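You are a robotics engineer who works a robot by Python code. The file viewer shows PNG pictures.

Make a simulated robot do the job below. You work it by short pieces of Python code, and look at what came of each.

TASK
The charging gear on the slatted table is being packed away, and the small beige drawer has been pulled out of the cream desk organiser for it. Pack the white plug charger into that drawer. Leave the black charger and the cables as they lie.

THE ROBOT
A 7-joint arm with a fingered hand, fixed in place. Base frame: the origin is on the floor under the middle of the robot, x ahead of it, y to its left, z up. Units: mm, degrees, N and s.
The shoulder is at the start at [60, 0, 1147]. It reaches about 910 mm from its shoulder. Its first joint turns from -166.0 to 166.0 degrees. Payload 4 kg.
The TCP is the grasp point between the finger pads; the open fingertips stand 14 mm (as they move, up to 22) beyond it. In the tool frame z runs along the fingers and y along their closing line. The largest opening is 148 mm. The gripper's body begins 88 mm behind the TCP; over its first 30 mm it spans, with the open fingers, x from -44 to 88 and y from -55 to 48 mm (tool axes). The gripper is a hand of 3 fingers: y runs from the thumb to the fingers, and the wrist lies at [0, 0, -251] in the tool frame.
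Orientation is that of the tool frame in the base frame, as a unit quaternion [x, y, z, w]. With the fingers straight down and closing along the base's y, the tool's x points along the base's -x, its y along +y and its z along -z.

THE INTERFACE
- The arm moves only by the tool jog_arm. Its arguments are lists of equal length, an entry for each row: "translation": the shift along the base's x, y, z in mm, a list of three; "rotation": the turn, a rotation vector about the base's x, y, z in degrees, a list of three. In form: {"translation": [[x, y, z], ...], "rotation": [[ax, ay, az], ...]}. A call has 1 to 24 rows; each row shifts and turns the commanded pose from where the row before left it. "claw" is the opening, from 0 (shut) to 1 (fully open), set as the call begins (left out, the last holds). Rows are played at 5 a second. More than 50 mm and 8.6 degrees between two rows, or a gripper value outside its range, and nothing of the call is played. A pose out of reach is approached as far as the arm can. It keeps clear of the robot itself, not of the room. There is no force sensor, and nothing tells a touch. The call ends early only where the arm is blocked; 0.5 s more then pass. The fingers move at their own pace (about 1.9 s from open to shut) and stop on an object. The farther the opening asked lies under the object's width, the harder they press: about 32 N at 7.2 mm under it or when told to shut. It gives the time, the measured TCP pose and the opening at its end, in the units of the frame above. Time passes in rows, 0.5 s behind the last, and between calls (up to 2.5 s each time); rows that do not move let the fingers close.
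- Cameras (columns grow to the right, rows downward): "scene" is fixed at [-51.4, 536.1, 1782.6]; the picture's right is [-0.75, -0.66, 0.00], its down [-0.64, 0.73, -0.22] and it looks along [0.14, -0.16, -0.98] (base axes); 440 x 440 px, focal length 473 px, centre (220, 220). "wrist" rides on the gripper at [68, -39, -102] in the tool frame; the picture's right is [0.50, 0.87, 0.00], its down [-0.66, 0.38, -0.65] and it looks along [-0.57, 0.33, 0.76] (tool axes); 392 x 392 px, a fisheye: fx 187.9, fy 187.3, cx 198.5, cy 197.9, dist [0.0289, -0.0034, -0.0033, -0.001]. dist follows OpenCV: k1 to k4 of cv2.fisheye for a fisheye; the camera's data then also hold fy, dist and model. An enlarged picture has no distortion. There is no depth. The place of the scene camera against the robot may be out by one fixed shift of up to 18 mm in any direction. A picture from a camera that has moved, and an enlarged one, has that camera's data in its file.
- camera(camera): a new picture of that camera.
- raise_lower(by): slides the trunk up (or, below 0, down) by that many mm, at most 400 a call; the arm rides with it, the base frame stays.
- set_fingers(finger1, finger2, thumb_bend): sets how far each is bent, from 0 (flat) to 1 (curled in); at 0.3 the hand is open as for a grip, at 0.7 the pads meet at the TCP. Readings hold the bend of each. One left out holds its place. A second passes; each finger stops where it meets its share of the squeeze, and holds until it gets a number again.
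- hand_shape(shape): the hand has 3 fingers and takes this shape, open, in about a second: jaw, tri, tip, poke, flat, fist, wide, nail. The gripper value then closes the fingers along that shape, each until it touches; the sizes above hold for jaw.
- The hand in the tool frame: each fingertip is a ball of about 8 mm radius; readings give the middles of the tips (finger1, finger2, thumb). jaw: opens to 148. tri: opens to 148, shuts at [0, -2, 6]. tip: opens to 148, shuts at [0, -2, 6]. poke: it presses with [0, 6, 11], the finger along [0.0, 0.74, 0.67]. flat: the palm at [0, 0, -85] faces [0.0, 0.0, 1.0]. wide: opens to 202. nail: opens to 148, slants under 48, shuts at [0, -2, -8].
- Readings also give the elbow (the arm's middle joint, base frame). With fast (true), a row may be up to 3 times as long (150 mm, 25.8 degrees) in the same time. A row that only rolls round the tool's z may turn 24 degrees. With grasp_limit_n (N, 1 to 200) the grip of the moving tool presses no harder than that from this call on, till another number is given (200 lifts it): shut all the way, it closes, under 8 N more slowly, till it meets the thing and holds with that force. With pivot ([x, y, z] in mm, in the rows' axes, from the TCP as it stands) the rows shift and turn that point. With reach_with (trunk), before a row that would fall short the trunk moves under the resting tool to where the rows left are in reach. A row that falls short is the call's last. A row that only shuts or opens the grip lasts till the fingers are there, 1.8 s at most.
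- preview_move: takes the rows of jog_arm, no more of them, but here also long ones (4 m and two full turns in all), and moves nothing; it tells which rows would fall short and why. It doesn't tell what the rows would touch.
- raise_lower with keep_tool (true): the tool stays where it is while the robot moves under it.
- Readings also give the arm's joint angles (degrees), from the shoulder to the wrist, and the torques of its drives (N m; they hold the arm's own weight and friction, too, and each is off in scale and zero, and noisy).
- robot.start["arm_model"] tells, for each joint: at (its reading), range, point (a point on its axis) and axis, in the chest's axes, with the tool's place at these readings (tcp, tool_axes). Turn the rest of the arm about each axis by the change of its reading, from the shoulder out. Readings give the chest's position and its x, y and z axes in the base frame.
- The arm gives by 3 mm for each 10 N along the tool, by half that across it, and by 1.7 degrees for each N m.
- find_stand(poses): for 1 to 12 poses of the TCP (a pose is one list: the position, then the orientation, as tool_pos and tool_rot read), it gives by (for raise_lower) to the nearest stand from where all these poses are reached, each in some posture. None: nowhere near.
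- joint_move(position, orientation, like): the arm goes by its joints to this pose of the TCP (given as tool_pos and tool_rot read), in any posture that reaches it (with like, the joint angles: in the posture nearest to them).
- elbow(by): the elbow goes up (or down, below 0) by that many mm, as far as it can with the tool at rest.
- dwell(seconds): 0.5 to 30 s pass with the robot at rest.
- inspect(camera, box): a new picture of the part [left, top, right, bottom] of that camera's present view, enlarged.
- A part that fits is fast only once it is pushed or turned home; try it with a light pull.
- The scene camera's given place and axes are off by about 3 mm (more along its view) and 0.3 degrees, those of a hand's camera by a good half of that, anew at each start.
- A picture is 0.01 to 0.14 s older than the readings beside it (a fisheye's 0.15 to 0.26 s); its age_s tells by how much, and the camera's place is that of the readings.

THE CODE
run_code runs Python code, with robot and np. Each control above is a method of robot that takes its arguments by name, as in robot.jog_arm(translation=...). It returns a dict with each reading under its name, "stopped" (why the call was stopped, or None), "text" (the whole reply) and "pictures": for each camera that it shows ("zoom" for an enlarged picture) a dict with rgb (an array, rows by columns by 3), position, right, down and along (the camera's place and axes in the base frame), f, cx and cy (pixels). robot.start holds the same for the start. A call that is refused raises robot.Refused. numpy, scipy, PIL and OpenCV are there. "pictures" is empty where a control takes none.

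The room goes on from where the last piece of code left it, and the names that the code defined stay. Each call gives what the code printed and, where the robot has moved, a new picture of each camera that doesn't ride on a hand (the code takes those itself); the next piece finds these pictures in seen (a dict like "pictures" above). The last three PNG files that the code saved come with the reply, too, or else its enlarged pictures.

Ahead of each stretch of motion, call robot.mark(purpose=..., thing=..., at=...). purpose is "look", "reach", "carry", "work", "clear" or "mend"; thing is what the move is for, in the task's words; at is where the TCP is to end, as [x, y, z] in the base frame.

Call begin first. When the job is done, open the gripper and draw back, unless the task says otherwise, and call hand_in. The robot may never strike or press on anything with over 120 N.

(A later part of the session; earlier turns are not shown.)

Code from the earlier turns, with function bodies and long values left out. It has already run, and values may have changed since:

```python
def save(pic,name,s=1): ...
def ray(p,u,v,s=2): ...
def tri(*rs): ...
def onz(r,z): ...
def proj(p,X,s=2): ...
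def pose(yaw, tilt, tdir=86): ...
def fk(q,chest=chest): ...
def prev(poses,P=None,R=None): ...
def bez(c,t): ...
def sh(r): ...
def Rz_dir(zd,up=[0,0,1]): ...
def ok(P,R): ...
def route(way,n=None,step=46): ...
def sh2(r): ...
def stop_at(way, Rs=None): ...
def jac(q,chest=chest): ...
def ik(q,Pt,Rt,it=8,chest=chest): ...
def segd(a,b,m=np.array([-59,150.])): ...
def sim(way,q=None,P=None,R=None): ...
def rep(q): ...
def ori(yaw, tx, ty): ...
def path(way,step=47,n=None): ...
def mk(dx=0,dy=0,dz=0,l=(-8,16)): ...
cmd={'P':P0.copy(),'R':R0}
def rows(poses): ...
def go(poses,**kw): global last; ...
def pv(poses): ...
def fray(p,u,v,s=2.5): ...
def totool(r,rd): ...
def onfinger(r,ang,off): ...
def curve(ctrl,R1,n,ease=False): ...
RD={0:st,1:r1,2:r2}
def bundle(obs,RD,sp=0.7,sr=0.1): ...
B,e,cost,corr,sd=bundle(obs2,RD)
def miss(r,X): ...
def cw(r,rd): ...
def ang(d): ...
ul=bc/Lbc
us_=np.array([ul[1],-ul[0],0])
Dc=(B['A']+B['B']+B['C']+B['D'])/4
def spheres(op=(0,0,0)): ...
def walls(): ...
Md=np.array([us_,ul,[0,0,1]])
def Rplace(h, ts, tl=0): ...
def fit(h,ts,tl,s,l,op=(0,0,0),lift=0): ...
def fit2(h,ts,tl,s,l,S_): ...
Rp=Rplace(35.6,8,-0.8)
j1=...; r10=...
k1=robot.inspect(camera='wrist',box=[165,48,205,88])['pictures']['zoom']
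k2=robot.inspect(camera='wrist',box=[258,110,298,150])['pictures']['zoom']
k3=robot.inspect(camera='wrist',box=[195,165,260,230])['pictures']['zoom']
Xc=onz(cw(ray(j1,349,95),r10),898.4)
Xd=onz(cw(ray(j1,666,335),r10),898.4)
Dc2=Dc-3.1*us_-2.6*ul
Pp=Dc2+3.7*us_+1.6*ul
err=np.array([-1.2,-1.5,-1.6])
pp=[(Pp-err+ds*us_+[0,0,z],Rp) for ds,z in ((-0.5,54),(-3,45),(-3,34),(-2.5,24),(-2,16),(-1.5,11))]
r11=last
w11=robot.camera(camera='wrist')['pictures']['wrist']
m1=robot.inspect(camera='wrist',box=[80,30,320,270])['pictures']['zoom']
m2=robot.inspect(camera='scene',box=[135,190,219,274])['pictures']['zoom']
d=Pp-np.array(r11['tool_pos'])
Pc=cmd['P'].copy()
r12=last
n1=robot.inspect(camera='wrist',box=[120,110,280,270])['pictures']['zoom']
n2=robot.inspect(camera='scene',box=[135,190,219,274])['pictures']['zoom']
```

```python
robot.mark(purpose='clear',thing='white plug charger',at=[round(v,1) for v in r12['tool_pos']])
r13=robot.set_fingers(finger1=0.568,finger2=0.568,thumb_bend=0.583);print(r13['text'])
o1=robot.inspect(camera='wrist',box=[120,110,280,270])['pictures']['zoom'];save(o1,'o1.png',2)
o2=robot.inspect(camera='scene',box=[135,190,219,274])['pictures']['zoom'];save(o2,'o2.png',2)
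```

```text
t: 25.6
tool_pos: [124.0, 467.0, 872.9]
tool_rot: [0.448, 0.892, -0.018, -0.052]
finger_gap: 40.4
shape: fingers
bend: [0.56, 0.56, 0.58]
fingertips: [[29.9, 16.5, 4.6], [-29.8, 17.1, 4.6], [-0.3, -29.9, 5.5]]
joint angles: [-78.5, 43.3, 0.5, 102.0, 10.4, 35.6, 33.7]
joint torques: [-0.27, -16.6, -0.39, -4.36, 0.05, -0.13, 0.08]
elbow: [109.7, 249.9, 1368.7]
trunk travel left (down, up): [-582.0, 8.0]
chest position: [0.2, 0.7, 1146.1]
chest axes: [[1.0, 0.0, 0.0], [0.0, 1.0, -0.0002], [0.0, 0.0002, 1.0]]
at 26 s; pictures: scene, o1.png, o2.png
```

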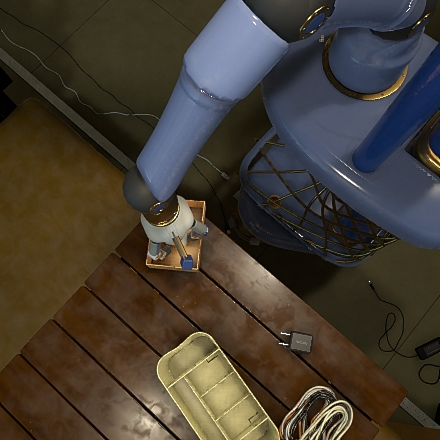

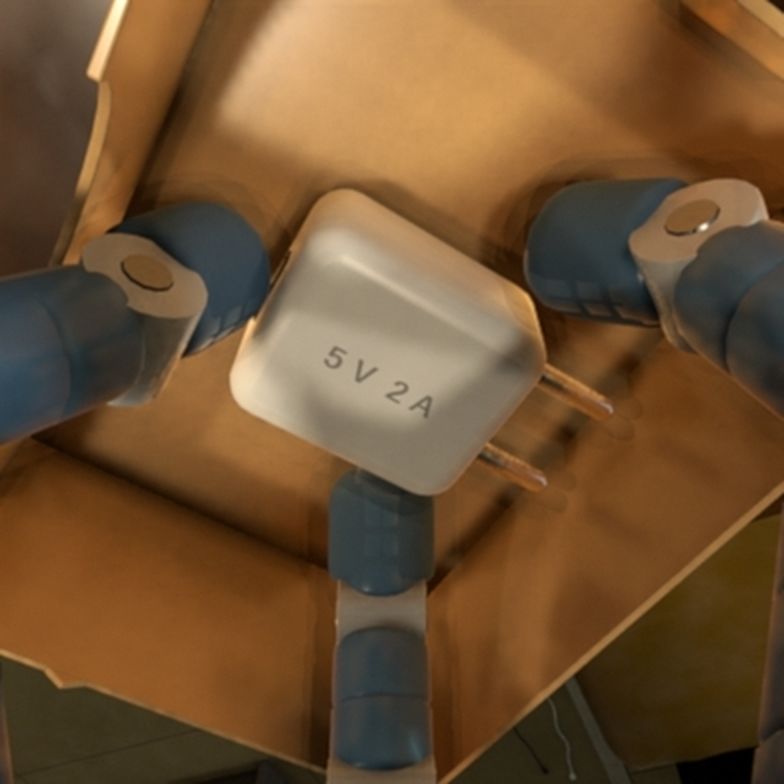

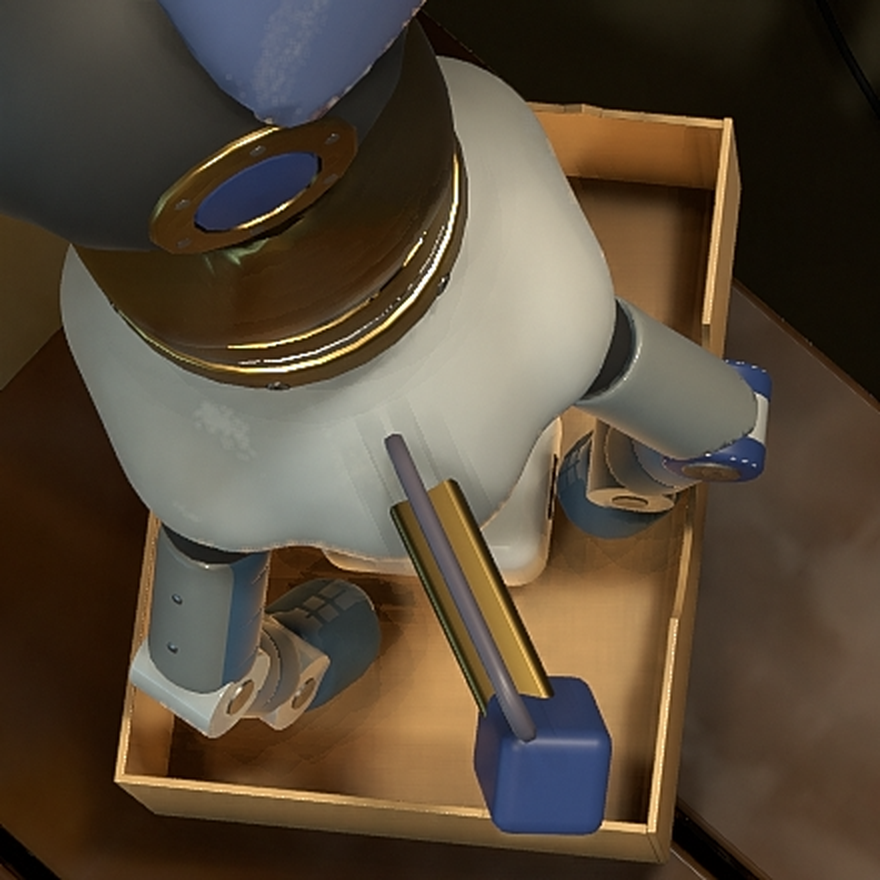

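```python
Pc=cmd['P'].copy()
Pe=np.array([160,415,1040.]);Re=pose(35,0)
robot.mark(purpose='clear',thing='white plug charger',at=Pe.tolist())
pp=[(Pc+ds*us_+[0,0,z],Rp) for ds,z in ((0,5),(-0.8,14),(-1.5,28),(-1.5,48),(-1.5,72))]
t=pv(pp+[(Pe,Re)])['text'];print(t)
go(pp)
x1=robot.camera(camera='wrist')['pictures']['wrist'];save(x1,'x1.png',2)
if t.startswith('every row') and last['stopped'] is None:
    go(curve([cmd['P']+[0,0,60],Pe],Re,5,True),claw=1.0);r14=last
x2=robot.camera(camera='wrist')['pictures']['wrist'];save(x2,'x2.png',2)
x3=robot.inspect(camera='scene',box=[125,183,225,283])['pictures']['zoom'];save(x3,'x3.png',2)
```

```text
every row is in reach
fingertips at the last pose, as now bent (base frame): [[156.0, 449.0, 1035.0], [190.0, 400.0, 1035.0], [134.0, 398.0, 1034.0]]
t: 27.1
tool_pos: [122.7, 465.6, 944.8]
tool_rot: [0.448, 0.892, -0.016, -0.053]
finger_gap: 40.5
shape: fingers
bend: [0.56, 0.56, 0.58]
fingertips: [[29.9, 16.5, 4.6], [-29.8, 17.1, 4.6], [-0.3, -29.9, 5.5]]
joint angles: [-79.0, 34.7, 0.0, 101.8, 9.2, 44.0, 35.6]
joint torques: [0.08, -15.27, -0.63, -5.31, 0.18, -0.06, 0.08]
elbow: [102.8, 218.7, 1404.4]
joints allow a turn about the tool's z of: [160.0, -260.0]
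trunk travel left (down, up): [-582.0, 8.0]
chest position: [0.2, 0.8, 1146.1]
chest axes: [[1.0, 0.0, 0.0], [0.0, 1.0, -0.0004], [0.0, 0.0004, 1.0]]
cmd [122.5 465.4 945.7] err [ 0.2  0.2 -0.9] [ 0.1  0.1 -0.1]
t: 28.5
tool_pos: [159.0, 415.9, 1042.1]
tool_rot: [0.462, 0.887, 0.0, -0.003]
finger_gap: 148.0
shape: jaw
bend: [0.3, 0.3, 0.31]
fingertips: [[70.7, 40.2, 5.8], [-71.2, 40.9, 6.8], [-0.4, -82.4, 6.8]]
joint angles: [-80.1, 18.9, -4.4, 107.4, 2.1, 53.6, 39.7]
joint torques: [-0.1, -12.14, -1.13, -6.07, -0.05, 0.01, 0.08]
elbow: [87.9, 140.1, 1454.2]
joints allow a turn about the tool's z of: [140.0, -270.0]
trunk travel left (down, up): [-582.0, 8.0]
chest position: [0.1, 0.7, 1146.1]
chest axes: [[1.0, 0.0, 0.0001], [0.0, 1.0, -0.0003], [-0.0001, 0.0003, 1.0]]
cmd [ 160.  415. 1040.] err [-1.   0.9  2.1] [ 0.2  0.3 -0. ]
at 28 s; pictures: scene, x1.png, x2.png, x3.png
```

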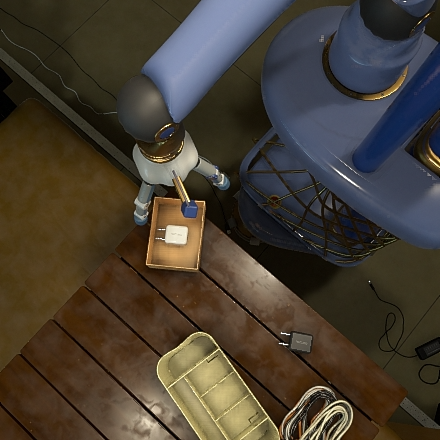

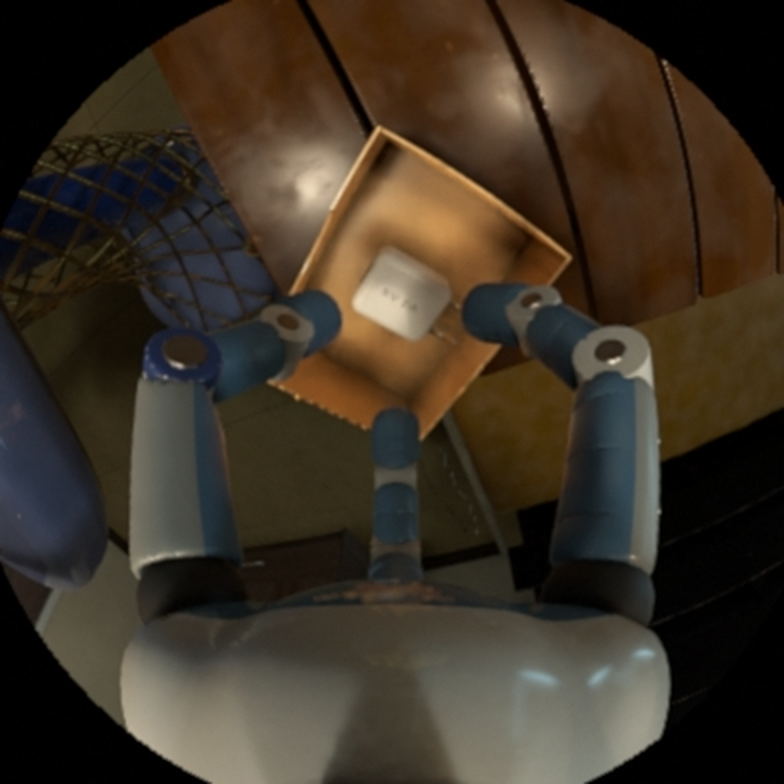

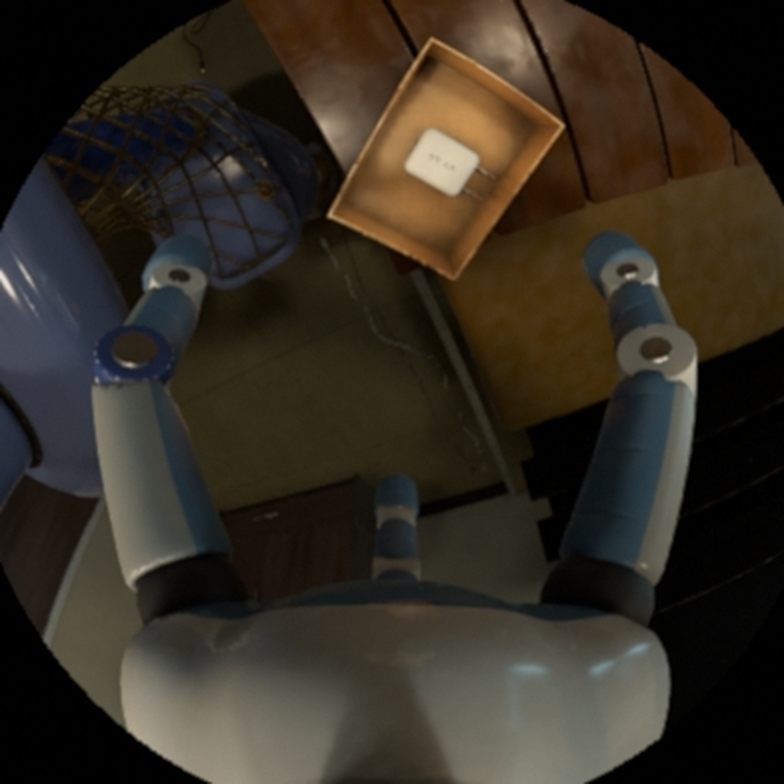

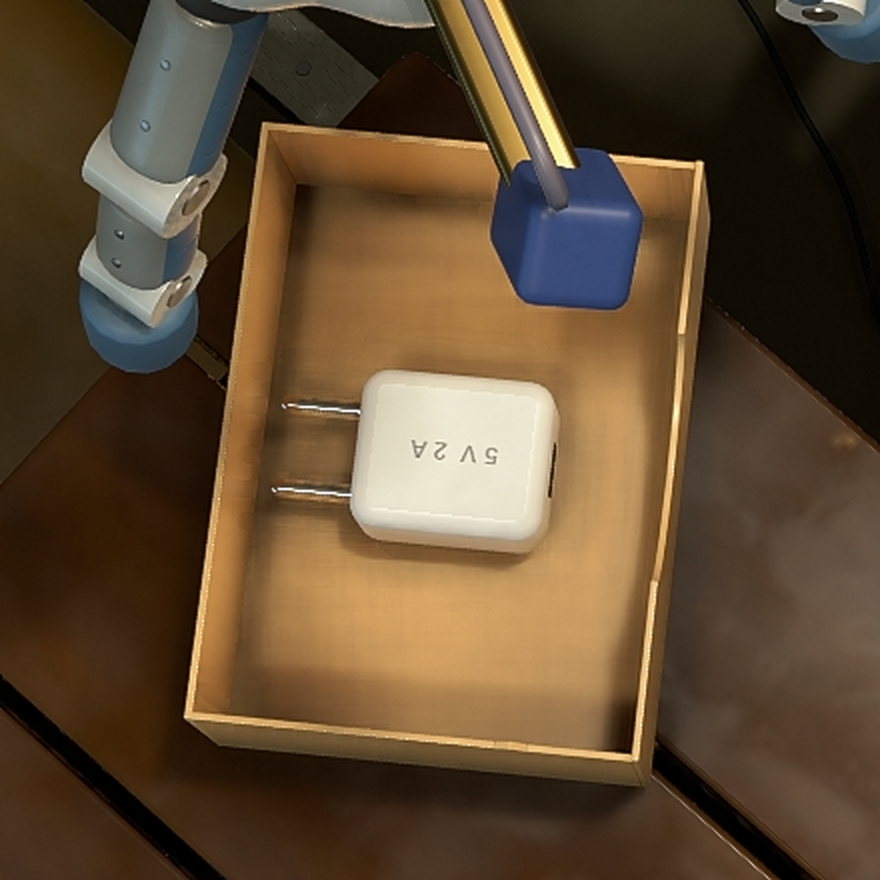

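Request:
hand_in()

```text
Handed in.
```

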